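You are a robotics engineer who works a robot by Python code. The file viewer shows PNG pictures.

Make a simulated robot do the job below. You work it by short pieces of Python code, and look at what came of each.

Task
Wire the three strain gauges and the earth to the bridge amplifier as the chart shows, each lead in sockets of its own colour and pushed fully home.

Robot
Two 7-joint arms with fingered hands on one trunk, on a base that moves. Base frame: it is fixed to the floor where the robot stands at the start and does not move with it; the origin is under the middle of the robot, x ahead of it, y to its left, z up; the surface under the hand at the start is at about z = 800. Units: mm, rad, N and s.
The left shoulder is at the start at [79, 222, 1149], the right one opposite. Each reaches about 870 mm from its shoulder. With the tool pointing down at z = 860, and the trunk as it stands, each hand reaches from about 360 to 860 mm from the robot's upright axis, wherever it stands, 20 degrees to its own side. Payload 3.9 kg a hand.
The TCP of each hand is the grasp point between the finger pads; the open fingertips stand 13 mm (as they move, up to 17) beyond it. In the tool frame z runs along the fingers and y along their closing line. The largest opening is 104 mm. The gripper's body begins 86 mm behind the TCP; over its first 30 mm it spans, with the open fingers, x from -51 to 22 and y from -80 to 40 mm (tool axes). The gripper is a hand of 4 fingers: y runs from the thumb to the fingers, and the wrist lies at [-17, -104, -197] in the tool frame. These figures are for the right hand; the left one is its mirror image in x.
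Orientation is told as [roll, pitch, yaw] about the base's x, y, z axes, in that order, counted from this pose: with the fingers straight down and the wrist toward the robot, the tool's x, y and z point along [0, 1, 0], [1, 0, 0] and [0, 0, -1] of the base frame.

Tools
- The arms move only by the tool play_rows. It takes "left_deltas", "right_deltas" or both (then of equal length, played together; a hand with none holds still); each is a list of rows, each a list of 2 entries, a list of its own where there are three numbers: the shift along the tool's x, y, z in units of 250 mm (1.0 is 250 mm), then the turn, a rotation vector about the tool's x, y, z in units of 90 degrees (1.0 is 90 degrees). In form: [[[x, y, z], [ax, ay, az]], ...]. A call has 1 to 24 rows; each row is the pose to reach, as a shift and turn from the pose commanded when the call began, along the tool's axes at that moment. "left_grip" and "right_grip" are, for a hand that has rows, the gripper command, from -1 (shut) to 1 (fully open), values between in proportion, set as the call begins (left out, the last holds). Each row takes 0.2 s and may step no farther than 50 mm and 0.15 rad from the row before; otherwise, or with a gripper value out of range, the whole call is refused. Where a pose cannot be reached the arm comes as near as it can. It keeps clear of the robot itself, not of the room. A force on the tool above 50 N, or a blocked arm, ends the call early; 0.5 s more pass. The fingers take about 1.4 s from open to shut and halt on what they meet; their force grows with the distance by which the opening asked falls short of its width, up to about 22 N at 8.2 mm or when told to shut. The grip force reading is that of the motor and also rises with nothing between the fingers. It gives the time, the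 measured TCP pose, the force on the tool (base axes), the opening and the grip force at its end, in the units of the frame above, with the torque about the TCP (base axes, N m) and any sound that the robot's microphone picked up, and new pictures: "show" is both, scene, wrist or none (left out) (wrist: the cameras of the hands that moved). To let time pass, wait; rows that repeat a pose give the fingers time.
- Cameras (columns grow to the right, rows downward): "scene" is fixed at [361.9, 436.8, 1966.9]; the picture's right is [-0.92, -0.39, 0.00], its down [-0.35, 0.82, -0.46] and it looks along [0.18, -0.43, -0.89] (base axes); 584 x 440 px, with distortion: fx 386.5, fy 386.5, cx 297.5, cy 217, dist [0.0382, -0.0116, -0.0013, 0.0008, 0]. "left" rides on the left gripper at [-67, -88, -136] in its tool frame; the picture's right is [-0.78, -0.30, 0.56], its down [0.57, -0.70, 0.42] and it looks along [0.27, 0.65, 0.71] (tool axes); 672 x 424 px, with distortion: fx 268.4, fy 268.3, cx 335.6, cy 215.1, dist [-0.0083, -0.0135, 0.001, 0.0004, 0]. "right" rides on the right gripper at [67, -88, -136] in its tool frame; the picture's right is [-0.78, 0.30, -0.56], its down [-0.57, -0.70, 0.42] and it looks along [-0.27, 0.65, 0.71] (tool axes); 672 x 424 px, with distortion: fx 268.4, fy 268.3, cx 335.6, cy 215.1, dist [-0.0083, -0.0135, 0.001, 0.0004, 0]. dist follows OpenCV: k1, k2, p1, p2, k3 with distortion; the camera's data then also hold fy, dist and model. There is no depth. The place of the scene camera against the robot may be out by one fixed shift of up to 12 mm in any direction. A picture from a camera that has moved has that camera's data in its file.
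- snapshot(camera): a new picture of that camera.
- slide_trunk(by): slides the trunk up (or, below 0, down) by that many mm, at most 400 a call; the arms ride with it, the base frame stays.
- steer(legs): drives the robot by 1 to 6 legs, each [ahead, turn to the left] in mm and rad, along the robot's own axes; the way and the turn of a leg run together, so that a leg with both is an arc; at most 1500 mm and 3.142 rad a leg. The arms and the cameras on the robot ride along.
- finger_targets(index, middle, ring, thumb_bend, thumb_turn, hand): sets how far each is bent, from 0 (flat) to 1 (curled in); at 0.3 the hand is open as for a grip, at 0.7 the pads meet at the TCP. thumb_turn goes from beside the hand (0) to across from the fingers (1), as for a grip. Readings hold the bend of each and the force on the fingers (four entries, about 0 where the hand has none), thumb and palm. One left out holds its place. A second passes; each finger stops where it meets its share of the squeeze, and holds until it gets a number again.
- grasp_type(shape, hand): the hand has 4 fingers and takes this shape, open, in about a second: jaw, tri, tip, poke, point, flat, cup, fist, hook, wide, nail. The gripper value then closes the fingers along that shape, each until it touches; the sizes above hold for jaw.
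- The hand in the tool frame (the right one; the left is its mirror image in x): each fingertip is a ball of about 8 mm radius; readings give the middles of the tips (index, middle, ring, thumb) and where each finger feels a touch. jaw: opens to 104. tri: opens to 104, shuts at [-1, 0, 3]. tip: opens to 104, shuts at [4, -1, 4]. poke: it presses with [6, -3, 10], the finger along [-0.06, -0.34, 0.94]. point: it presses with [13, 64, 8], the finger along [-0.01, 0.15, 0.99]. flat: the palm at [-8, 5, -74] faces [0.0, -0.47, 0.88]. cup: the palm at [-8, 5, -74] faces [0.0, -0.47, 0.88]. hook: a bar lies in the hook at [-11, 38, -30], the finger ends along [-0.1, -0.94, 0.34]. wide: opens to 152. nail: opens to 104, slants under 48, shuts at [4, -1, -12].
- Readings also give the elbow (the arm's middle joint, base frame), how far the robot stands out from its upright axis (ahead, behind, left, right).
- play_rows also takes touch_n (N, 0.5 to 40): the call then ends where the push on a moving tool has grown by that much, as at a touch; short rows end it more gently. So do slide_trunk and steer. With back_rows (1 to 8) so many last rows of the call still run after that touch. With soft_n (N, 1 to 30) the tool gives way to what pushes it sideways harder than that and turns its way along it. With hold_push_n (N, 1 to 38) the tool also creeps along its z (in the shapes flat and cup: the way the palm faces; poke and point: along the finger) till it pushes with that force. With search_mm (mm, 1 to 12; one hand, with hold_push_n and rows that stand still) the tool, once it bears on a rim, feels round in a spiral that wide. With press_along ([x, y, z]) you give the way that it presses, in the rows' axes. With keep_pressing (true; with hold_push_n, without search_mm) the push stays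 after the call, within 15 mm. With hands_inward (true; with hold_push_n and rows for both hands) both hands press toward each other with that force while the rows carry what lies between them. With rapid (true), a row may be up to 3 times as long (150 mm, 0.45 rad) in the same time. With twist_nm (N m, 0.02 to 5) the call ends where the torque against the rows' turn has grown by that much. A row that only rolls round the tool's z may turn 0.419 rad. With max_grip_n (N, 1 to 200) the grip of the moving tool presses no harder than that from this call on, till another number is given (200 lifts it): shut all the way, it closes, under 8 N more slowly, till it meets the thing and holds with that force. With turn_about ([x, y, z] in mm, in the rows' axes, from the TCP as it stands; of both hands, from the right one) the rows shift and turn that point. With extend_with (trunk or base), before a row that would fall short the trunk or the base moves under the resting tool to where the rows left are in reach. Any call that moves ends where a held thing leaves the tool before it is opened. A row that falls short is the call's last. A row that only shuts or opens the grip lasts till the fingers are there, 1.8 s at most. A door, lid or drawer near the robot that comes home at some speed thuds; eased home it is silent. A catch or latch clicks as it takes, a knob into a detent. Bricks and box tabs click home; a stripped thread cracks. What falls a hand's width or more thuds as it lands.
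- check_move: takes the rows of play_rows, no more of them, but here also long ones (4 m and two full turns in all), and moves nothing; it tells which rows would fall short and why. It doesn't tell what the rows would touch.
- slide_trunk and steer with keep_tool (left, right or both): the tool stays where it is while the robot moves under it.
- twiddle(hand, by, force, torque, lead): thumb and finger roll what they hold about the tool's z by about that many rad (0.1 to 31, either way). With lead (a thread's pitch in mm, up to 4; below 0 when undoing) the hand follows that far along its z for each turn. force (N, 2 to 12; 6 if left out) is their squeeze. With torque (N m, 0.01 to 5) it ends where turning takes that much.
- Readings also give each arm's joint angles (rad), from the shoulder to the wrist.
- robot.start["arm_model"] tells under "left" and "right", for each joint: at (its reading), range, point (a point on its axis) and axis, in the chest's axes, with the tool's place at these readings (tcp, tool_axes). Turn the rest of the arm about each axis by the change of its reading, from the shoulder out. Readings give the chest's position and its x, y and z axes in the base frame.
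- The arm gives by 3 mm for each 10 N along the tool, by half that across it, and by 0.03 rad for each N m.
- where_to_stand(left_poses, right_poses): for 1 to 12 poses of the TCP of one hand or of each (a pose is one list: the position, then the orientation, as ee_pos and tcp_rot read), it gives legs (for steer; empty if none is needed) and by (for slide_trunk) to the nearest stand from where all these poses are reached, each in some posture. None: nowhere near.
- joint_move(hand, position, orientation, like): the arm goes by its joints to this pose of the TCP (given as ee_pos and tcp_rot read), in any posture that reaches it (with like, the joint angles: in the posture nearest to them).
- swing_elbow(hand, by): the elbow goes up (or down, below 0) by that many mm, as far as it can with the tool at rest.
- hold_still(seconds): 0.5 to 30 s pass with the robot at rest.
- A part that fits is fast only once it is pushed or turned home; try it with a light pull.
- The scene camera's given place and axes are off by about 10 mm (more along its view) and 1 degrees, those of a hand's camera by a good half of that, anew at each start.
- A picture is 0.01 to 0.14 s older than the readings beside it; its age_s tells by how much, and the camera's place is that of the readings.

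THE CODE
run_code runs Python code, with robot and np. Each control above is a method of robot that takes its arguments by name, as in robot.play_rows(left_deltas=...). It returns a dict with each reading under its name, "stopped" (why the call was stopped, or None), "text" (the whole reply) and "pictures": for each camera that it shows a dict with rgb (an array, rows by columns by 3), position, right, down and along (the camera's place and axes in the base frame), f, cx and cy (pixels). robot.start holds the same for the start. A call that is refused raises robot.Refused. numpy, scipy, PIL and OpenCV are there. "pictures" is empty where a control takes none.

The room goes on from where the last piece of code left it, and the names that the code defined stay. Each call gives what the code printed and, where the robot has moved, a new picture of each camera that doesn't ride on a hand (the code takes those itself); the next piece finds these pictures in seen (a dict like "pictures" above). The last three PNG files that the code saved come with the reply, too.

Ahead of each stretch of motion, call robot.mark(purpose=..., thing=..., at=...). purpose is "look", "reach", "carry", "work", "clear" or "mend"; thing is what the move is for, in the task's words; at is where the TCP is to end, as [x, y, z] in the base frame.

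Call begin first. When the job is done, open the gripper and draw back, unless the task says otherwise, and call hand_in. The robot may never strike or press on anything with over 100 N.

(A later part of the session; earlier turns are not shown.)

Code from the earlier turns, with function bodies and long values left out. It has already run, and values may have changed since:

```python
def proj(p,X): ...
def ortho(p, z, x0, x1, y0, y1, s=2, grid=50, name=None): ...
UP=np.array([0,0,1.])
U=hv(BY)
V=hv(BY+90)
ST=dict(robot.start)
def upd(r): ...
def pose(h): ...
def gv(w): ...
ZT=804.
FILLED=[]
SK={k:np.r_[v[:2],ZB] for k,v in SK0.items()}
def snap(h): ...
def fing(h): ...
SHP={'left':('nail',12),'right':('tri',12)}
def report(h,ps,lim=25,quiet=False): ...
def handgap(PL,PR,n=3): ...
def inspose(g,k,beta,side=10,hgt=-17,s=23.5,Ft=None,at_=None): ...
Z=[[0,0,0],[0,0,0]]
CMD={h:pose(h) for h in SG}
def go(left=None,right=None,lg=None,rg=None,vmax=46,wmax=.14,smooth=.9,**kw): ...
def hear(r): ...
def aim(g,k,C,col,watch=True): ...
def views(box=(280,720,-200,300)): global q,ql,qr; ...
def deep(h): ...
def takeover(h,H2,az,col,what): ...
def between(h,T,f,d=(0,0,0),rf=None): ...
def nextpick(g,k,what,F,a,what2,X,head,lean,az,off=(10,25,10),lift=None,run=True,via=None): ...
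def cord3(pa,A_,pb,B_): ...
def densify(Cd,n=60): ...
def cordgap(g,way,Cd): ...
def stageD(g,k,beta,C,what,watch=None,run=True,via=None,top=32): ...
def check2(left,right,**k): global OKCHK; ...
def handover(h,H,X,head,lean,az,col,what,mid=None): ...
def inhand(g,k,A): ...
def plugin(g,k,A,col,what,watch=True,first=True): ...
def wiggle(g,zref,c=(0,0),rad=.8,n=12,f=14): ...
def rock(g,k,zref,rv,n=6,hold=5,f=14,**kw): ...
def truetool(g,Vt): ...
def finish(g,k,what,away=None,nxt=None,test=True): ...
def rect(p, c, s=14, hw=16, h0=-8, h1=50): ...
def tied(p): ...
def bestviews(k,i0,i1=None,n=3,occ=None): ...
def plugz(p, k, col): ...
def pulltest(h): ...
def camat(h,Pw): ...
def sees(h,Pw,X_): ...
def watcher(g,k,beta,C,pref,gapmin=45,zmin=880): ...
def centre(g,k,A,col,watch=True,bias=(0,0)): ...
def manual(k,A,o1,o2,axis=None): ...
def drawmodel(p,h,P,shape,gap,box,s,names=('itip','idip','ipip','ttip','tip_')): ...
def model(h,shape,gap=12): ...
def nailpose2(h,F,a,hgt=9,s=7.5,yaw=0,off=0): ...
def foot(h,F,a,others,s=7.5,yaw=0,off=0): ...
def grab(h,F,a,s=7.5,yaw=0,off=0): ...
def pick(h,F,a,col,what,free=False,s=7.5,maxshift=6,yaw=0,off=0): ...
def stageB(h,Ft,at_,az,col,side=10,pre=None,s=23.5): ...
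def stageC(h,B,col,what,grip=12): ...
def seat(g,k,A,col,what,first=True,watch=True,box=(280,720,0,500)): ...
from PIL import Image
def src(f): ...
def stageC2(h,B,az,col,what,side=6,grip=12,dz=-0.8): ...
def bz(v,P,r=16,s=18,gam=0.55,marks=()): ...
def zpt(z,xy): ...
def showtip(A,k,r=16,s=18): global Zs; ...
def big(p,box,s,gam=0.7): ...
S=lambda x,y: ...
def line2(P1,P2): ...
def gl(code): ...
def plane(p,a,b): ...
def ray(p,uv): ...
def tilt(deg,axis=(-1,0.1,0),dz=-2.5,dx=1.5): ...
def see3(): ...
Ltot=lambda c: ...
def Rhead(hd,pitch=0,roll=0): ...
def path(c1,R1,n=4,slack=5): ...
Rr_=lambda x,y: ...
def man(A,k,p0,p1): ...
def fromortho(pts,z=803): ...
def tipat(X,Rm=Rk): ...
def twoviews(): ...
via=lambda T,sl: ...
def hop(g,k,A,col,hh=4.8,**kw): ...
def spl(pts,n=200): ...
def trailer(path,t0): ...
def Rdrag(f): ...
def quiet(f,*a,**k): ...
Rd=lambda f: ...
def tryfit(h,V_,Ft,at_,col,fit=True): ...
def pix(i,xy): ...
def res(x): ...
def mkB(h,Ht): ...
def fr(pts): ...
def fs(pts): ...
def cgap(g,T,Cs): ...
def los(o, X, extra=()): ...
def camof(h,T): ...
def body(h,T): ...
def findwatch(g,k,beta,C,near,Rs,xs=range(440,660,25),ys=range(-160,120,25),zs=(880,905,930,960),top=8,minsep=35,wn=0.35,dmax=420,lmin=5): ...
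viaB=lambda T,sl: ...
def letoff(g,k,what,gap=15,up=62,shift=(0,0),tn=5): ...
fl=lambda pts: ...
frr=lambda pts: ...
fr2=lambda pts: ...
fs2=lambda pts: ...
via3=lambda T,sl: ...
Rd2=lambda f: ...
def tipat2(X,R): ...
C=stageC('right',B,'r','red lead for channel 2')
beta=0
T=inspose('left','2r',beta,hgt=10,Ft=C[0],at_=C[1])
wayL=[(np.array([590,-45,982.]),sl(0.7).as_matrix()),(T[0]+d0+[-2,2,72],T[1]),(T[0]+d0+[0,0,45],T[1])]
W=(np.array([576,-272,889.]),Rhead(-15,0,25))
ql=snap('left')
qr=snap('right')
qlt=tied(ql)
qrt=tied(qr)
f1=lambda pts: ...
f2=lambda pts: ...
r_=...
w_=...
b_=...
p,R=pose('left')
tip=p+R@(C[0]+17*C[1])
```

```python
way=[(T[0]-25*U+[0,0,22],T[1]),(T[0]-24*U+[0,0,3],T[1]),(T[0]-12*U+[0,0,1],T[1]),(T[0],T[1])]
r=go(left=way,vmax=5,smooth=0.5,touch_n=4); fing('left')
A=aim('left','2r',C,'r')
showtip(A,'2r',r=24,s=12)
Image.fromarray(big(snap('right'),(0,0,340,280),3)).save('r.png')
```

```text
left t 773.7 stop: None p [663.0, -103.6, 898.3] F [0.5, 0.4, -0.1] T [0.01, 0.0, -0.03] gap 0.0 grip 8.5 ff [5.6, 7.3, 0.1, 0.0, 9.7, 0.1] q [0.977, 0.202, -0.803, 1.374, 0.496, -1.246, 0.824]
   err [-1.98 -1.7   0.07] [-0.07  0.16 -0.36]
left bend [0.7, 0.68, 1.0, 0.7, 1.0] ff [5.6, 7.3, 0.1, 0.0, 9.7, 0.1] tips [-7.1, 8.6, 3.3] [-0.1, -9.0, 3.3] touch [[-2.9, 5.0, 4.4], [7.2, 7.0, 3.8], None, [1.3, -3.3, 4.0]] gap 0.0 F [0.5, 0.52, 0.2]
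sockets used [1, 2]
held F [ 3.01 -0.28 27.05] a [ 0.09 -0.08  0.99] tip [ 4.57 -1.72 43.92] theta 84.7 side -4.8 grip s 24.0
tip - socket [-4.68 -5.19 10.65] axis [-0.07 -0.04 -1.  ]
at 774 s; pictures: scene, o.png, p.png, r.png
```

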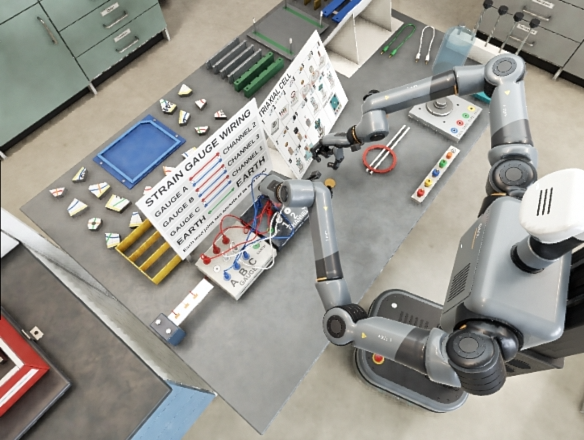

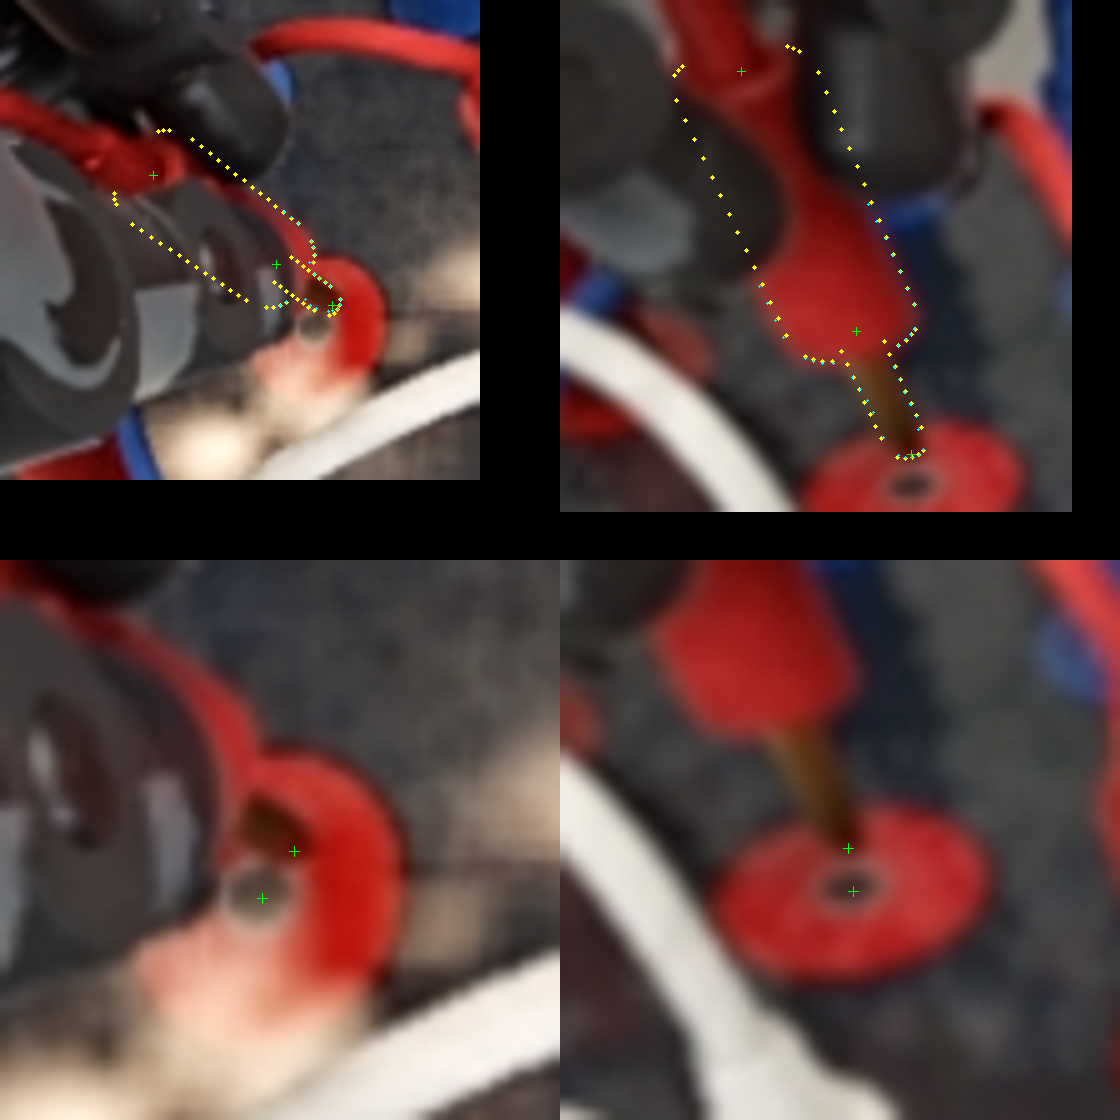

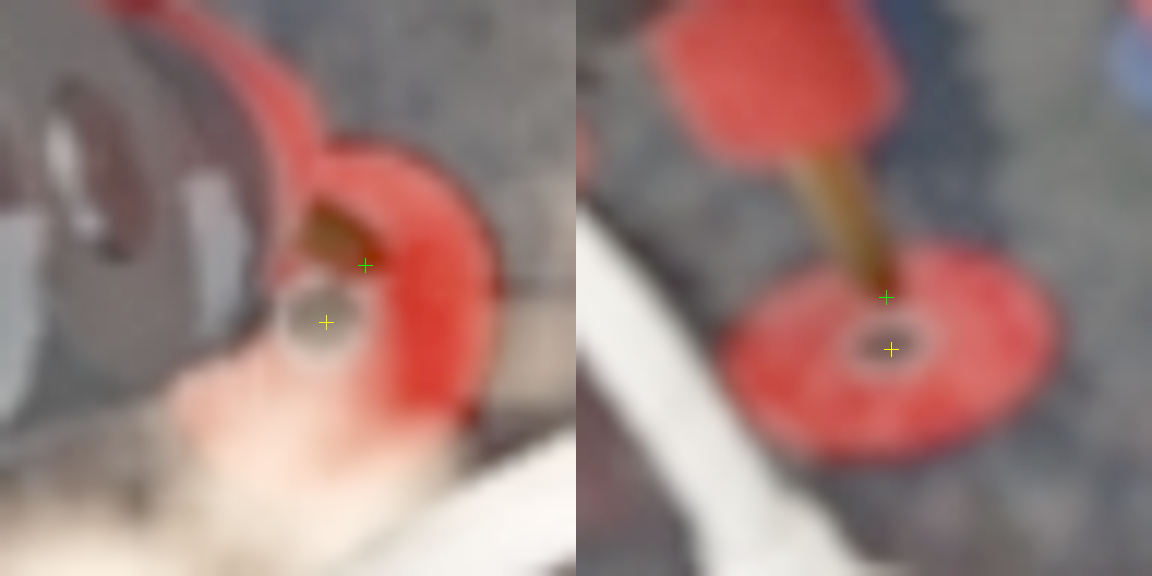

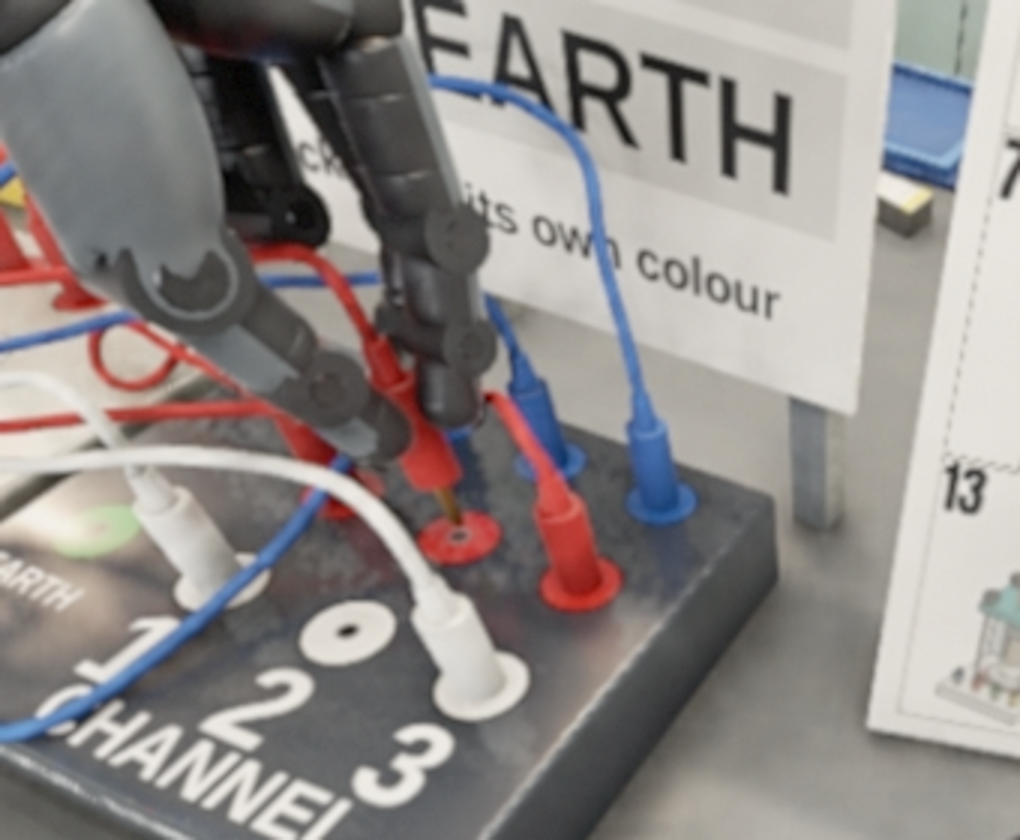

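```python
A1=man(A,'2r',(367,262),(886,298))
A=centre('left','2r',A,'r')
showtip(A,'2r',r=24,s=12)
```

```text
tip - socket [-4.82 -5.38 10.93] [0.17 0.14]
left t 774.9 stop: None p [665.8, -100.8, 891.1] F [-0.5, 0.0, 1.8] T [0.0, 0.01, -0.01] gap 0.0 grip 8.3 ff [5.8, 7.4, 0.0, 0.0, 10.0, 0.2] q [0.962, 0.209, -0.836, 1.382, 0.429, -1.222, 0.841]
   err [-0.88 -1.95 -1.03] [-0.14  0.1   0.03]
sockets used [1, 2]
held F [ 2.91 -0.07 26.8 ] a [ 0.12 -0.1   0.99] tip [ 5.03 -1.75 43.58] theta 82.8 side -5.7 grip s 23.9
tip - socket [ 0.5  -0.44  3.71] axis [-0.02  0.03 -1.  ]
at 775 s; pictures: scene, o.png, p.png
```

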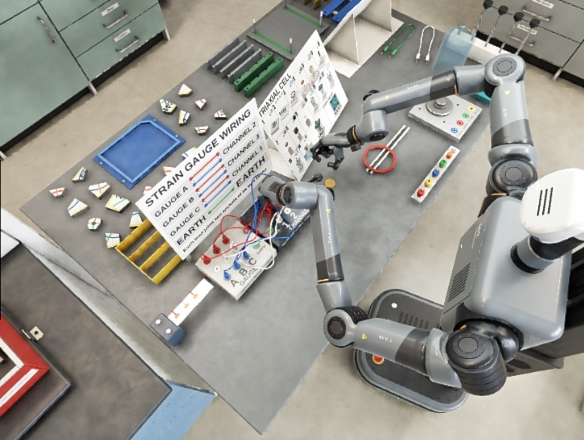

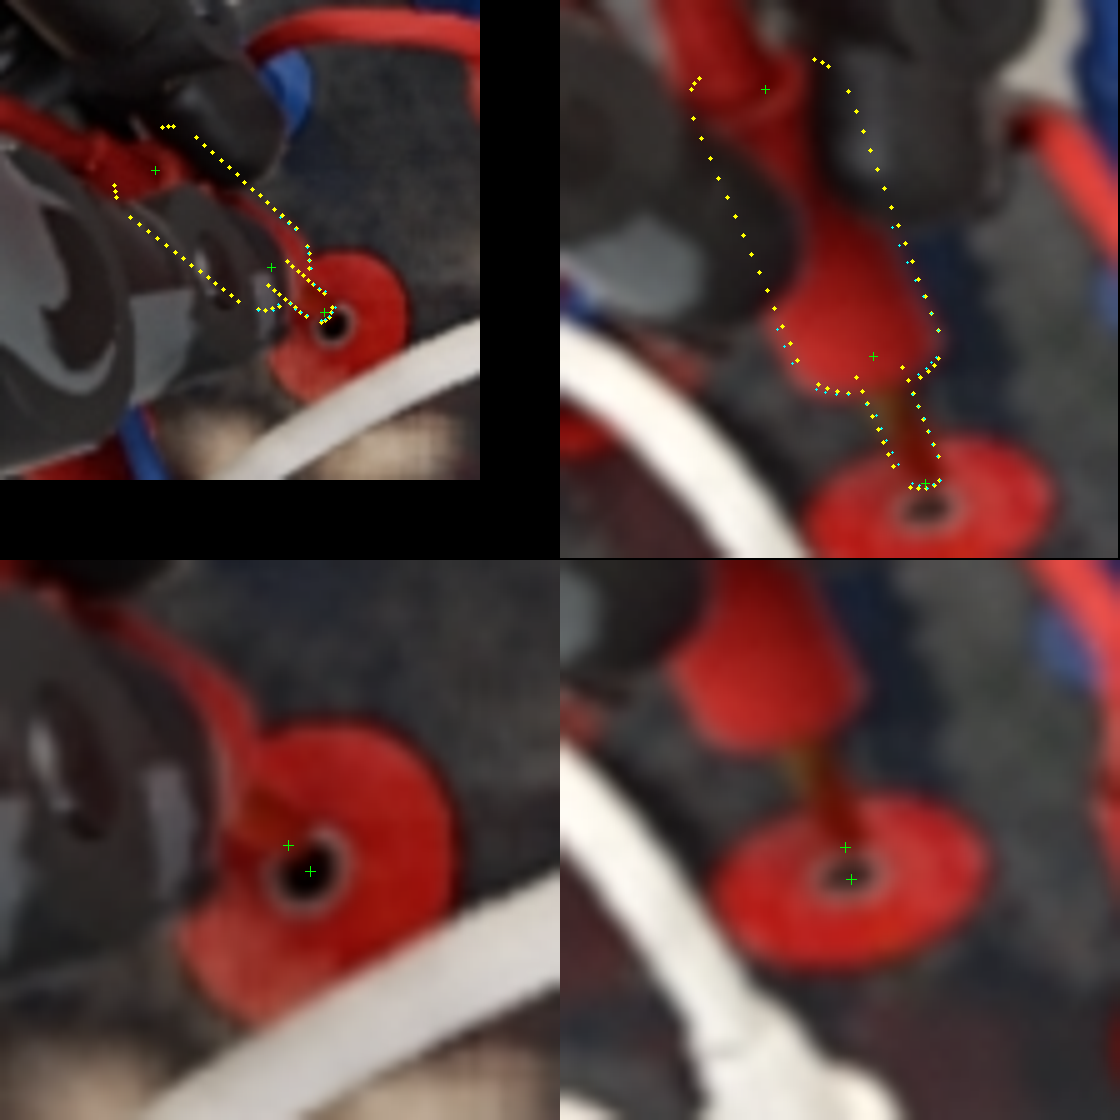

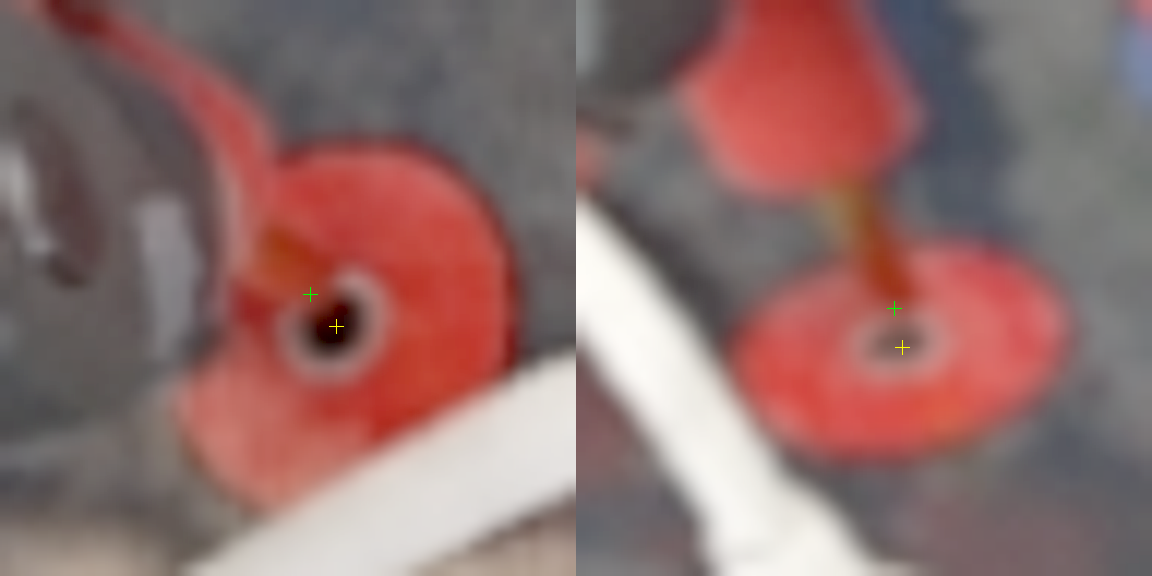

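```python
A1=man(A,'2r',(313,288),(899,308))
d=(A1[0]+A[0])/2
A2=(d,np.array([0,0,-1.]),A[2]); print(d)
zref,ok=seat('left','2r',A2,'r','red lead for channel 2',first=False,box=(480,850,-330,260))
```

```text
tip - socket [ 0.55 -0.8   3.87] [0.05 0.04]
[ 0.53 -0.62  3.79]
left t 776.5 stop: None p [666.1, -98.5, 883.9] F [-1.2, -0.2, 4.9] T [-0.03, -0.06, -0.07] gap 0.0 grip 12.2 ff [7.1, 10.2, 0.1, 0.0, 13.8, 0.1] q [0.946, 0.209, -0.843, 1.381, 0.414, -1.204, 0.845]
depth 3.4
NOT IN
NO SNAP
at 777 s; pictures: scene, o.png
```

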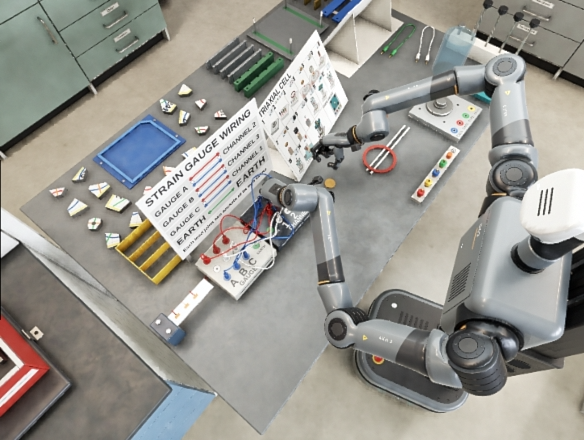

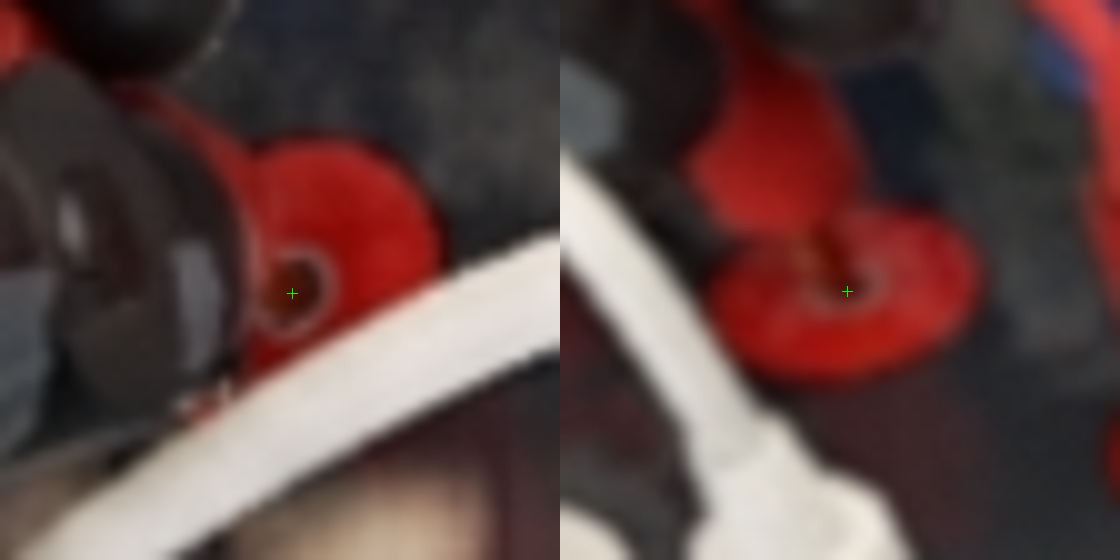

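```python
robot.mark(purpose="work",thing="red lead for channel 2",at=[float(SK['2r'][0]),float(SK['2r'][1]),float(zref-17)])
ok=wiggle('left',zref,(-0.5,-1.0),rad=0,n=10,f=14); print(ok)
Image.fromarray(big(snap('right'),(0,0,340,280),3)).save('r.png')
```

```text
left t 778.9 stop: None p [664.3, -100.4, 874.5] F [-1.1, 0.5, 13.4] T [0.04, -0.12, 0.0] gap 0.0 grip 11.7 ff [7.5, 11.1, 0.0, 0.0, 15.0, 0.1] q [0.935, 0.202, -0.857, 1.367, 0.391, -1.182, 0.85]
depth 12.8
left bend [0.7, 0.68, 1.0, 0.7, 1.0] ff [7.5, 11.1, 0.0, 0.0, 15.0, 0.1] tips [-7.1, 6.8, 4.1] [-0.1, -9.0, 3.3] touch [[-2.0, 5.1, 4.0], [8.7, 6.3, 5.3], None, [0.7, -2.7, 3.6]] gap 0.0 F [-1.66, -0.23, 10.6]
False
at 779 s; pictures: scene, r.png
```

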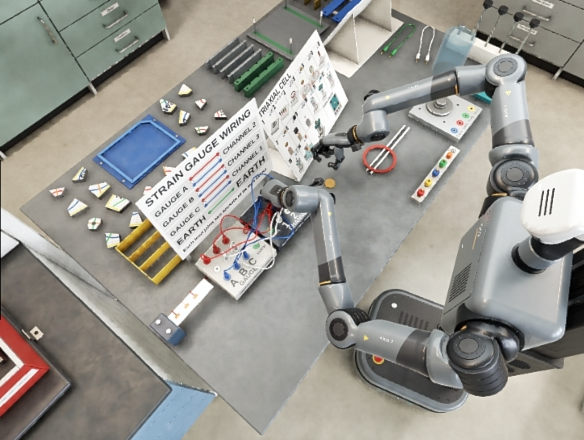

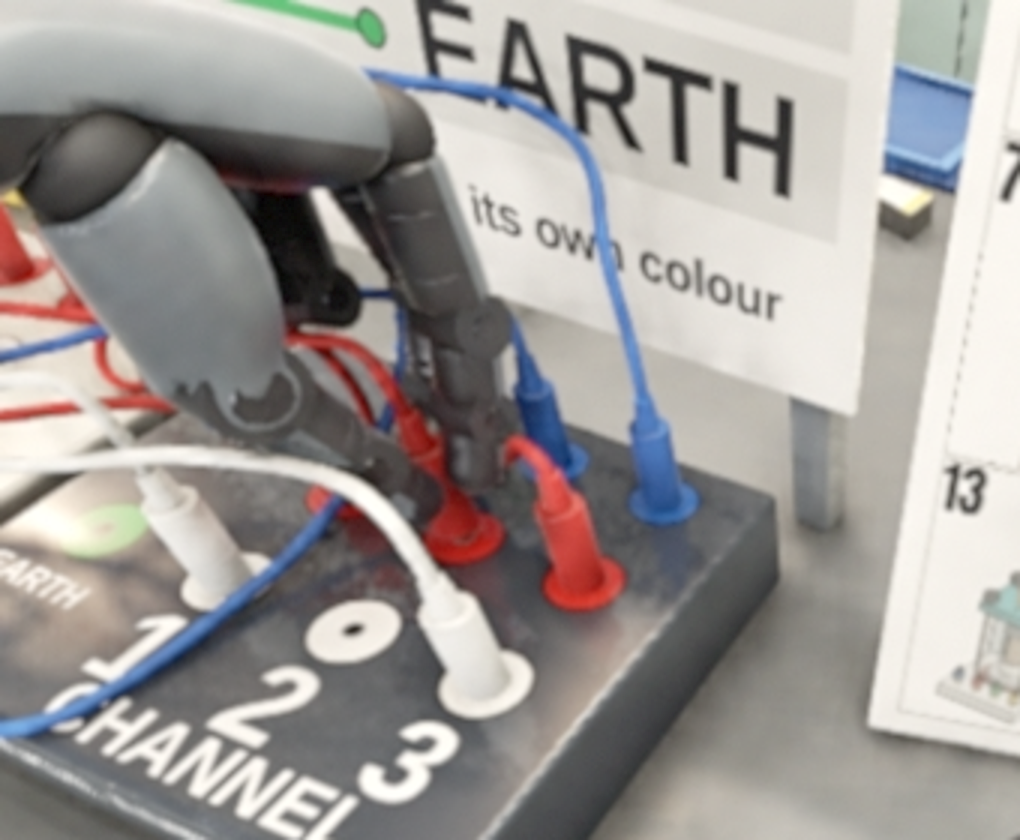

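```python
ok=wiggle('left',zref,(-0.8,0),rad=0,n=9,f=18); print(ok)
Image.fromarray(big(snap('right'),(60,80,260,240),5)).save('r.png')
```

```text
left t 780.8 stop: None p [664.5, -102.4, 870.7] F [-0.2, -1.7, 18.2] T [0.1, -0.16, -0.07] gap 0.0 grip 11.8 ff [7.9, 12.4, 0.0, 0.1, 15.0, 0.0] q [0.927, 0.202, -0.862, 1.363, 0.38, -1.169, 0.852]
  !! ['heard: snap']
depth 16.6
left bend [0.7, 0.68, 1.0, 0.7, 1.0] ff [7.9, 12.4, 0.0, 0.1, 15.0, 0.0] tips [-7.1, 6.8, 4.1] [-0.1, -9.0, 3.3] touch [[-2.5, 5.1, 2.8], [7.0, 7.0, 4.6], None, [1.7, -3.2, 4.5]] gap 0.0 F [-0.91, -1.07, 15.23]
True
at 781 s; pictures: scene, r.png
```

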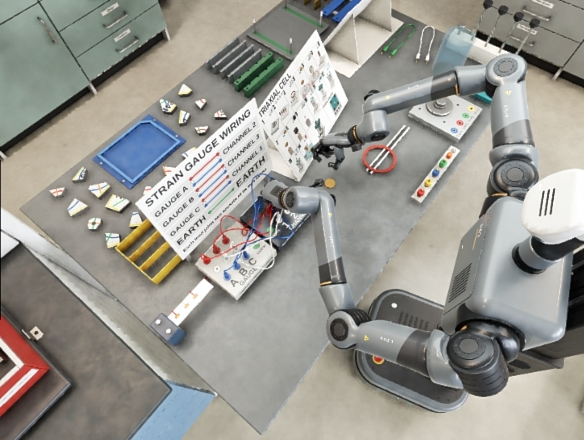

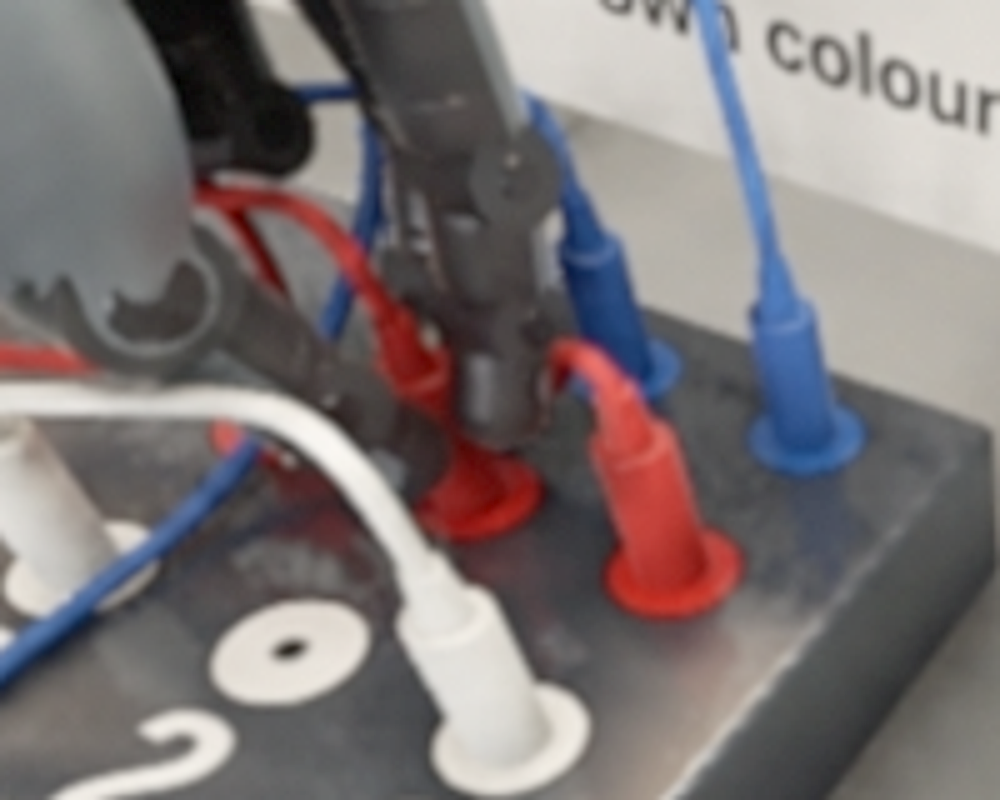

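```python
def pull2(h,target=-0.5):
    Fz=max(ST[h+'_contact_force'][2],ST[h+'_mean force'][2]); d=0.85*(Fz-target)
    u=pose(h)[1].T@np.array([0,0,1.])/250; z=pose(h)[0][2]
    r=upd(robot.play_rows(**{h+'_deltas':[[(u*d*f).tolist(),[0,0,0]] for f in (0.5,1,1,1,1)]}))
    print('pull: rose',round(pose(h)[0][2]-z,1),'F',ST[h+'_mean force']); hear(r)
print(UP)
pull2('left',-0.3)
Image.fromarray(big(snap('right'),(60,80,260,240),5)).save('r.png')
```

```text
[0. 0. 1.]
pull: rose 0.7 F [-1.94, -2.31, -1.84]
at 782 s; pictures: scene, r.png
```

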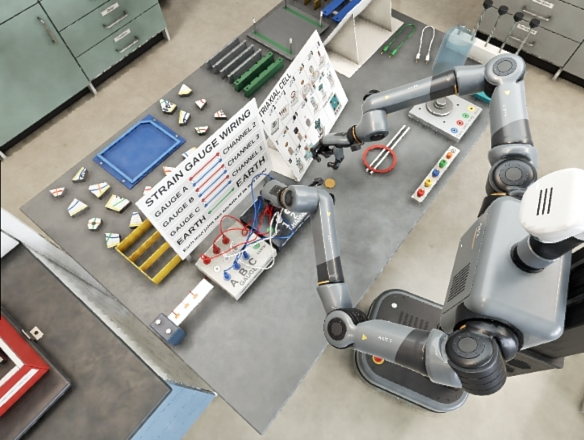

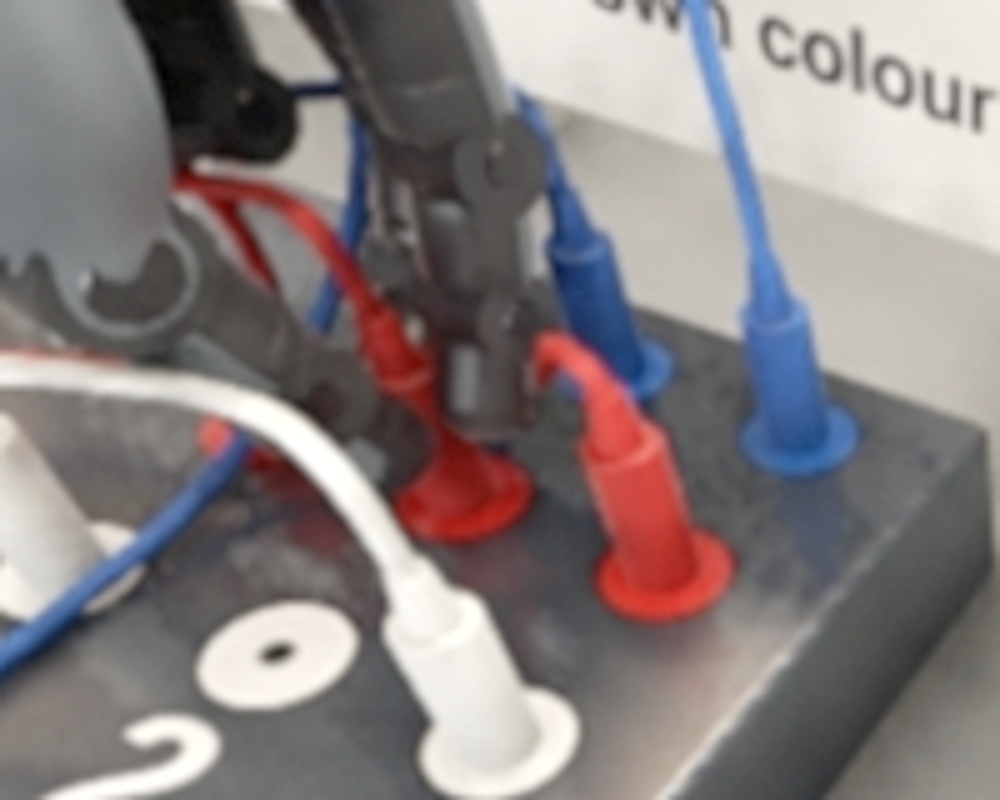

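```python
g='left'; FILLED.append('2r')
p,R=pose(g); CMD[g]=(p+[0,0,1.5],R)
robot.mark(purpose="clear",thing="red lead for channel 2",at=[float(v) for v in p-45*U+[0,0,95]])
r=upd(robot.play_rows(left_deltas=[Z],left_grip=gv(15))); SHP[g]=('tri',15)
r=go(left=[(p-2*U+[0,0,14],R),(p-9*U+[0,0,31],R),(p-24*U+[0,0,52],R),(p-45*U+[0,0,95],R)],vmax=16,smooth=0.5,touch_n=5)
views((480,850,-330,260))
```

```text
left t 788.0 stop: None p [622.8, -87.3, 967.2] F [0.5, 0.3, -0.3] T [-0.01, 0.01, 0.0] gap 14.1 grip 0.2 ff [0.1, 0.0, 0.0, 0.1, 0.0, 0.1] q [0.981, 0.295, -0.782, 1.662, 0.482, -1.457, 0.892]
   err [1.5  1.35 0.8 ] [-0.35  0.04  0.26]
at 788 s; pictures: scene, p.png, o.png
```

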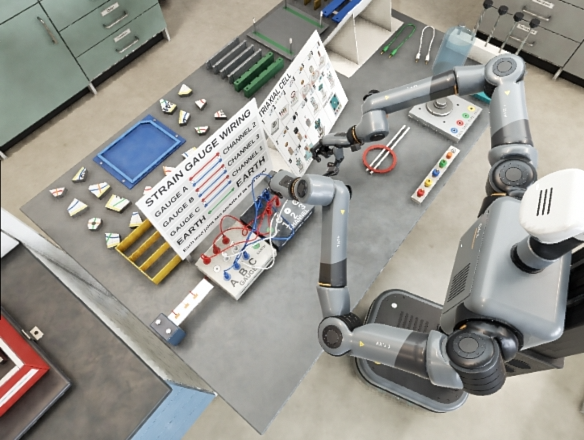

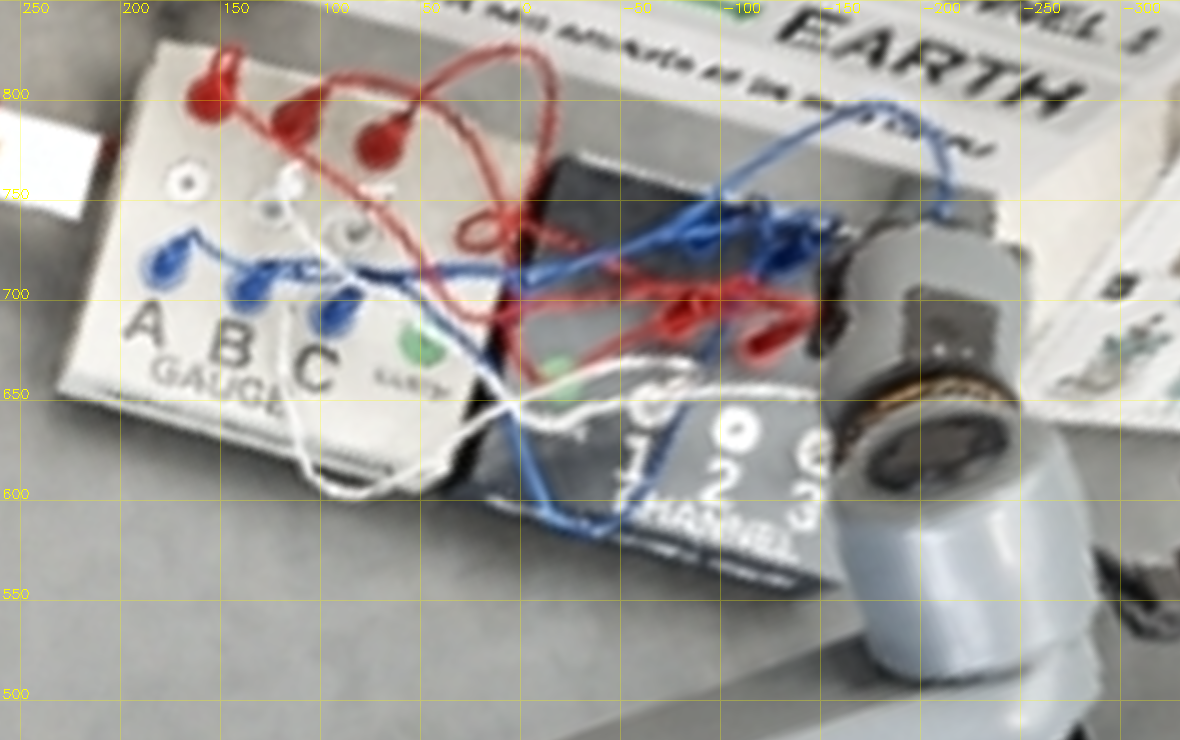

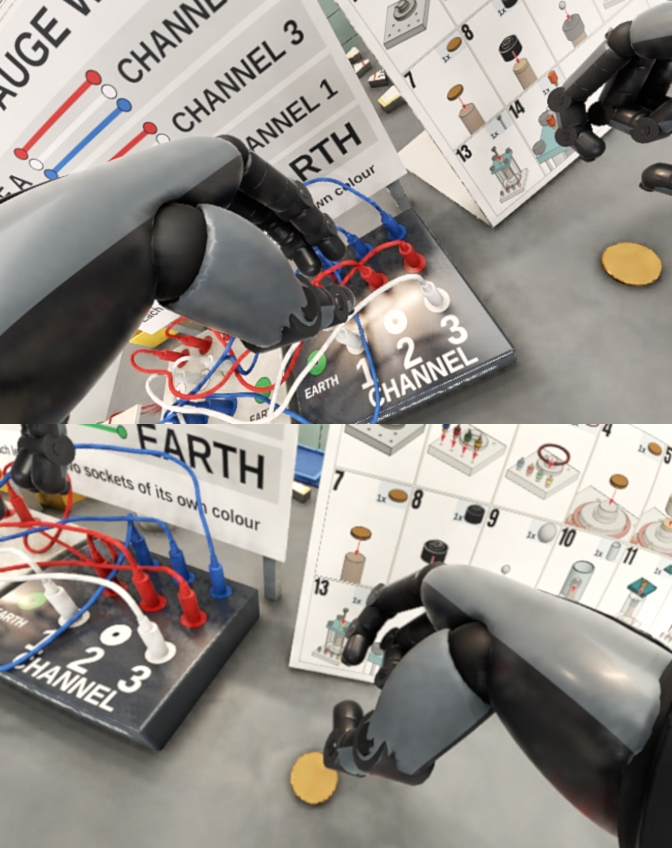

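```python
q=snap('scene')
ortho(q,ZT+3,-50,900,-1400,-200,1.2,100,'p.png')
Image.fromarray(big(q,(330,0,584,200),6)).save('o.png')
print(ST.keys())
print({k:ST[k] for k in ST if 'stand' in k or 'chest' in k or 'base' in k or 'out' in k})
```

```text
dict_keys(['stopped', 'text', 'time_s', 'left_ee_pos', 'left_tcp_rot', 'left_contact_force', 'left_wrist_torque', 'left_finger_gap', 'left_grip_force', 'left_shape', 'left_bend', 'left_finger forces', 'left_fingertips', 'left_joint angles', 'left_elbow', 'right_ee_pos', 'right_tcp_rot', 'right_contact_force', 'right_wrist_torque', 'right_finger_gap', 'right_grip_force', 'right_shape', 'right_bend', 'right_finger forces', 'right_fingertips', 'right_joint angles', 'right_elbow', 'trunk travel left (down, up)', 'robot x, y, heading', 'stands out', 'chest position', 'chest axes', 'pictures', 'arm_model', "left joints allow a turn about the tool's z of", 'left_mean force', 'right_mean force', 'left_touch', 'stopped in row 5 (left hand)', 'stopped in row 11 (left hand)', 'a touch in row 6; it went on from row 7', "right joints allow a turn about the tool's z of", 'right_touch', 'stopped in row 7 (right hand)', 'stopped in row 9 (right hand)', 'heard', 'stopped in row 2 (left hand)', 'stopped in row 4 (left hand)', 'stopped in row 2 (right hand)', 'stopped in row 8 (right hand)', 'stopped in row 6 (right hand)', 'stopped in row 6 (left hand)', 'stopped in row 4 (right hand)', 'the right tool went since the first touch', 'stopped in row 5 (right hand)', 'stopped in row 3 (right hand)', 'stopped in row 12 (right hand)', 'right hand out of reach, approached as far as the arm can', 'stopped in row 7 (left hand)'])
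{'stands out': [680.0, 235.0, 309.0, 562.0], 'chest position': [0.4, -0.9, 1137.2], 'chest axes': [[1.0, 0.0, -0.0002], [0.0, 1.0, 0.0001], [0.0002, -0.0001, 1.0]], "left joints allow a turn about the tool's z of": [1.92, -1.92], "right joints allow a turn about the tool's z of": [5.934, 0.0], 'right hand out of reach, approached as far as the arm can': 'row 13 (row 13: joint 7 at its end (1 is at the shoulder); short by 1.0 mm and 0.017 rad)'}
at 788 s; pictures: p.png, o.png
```

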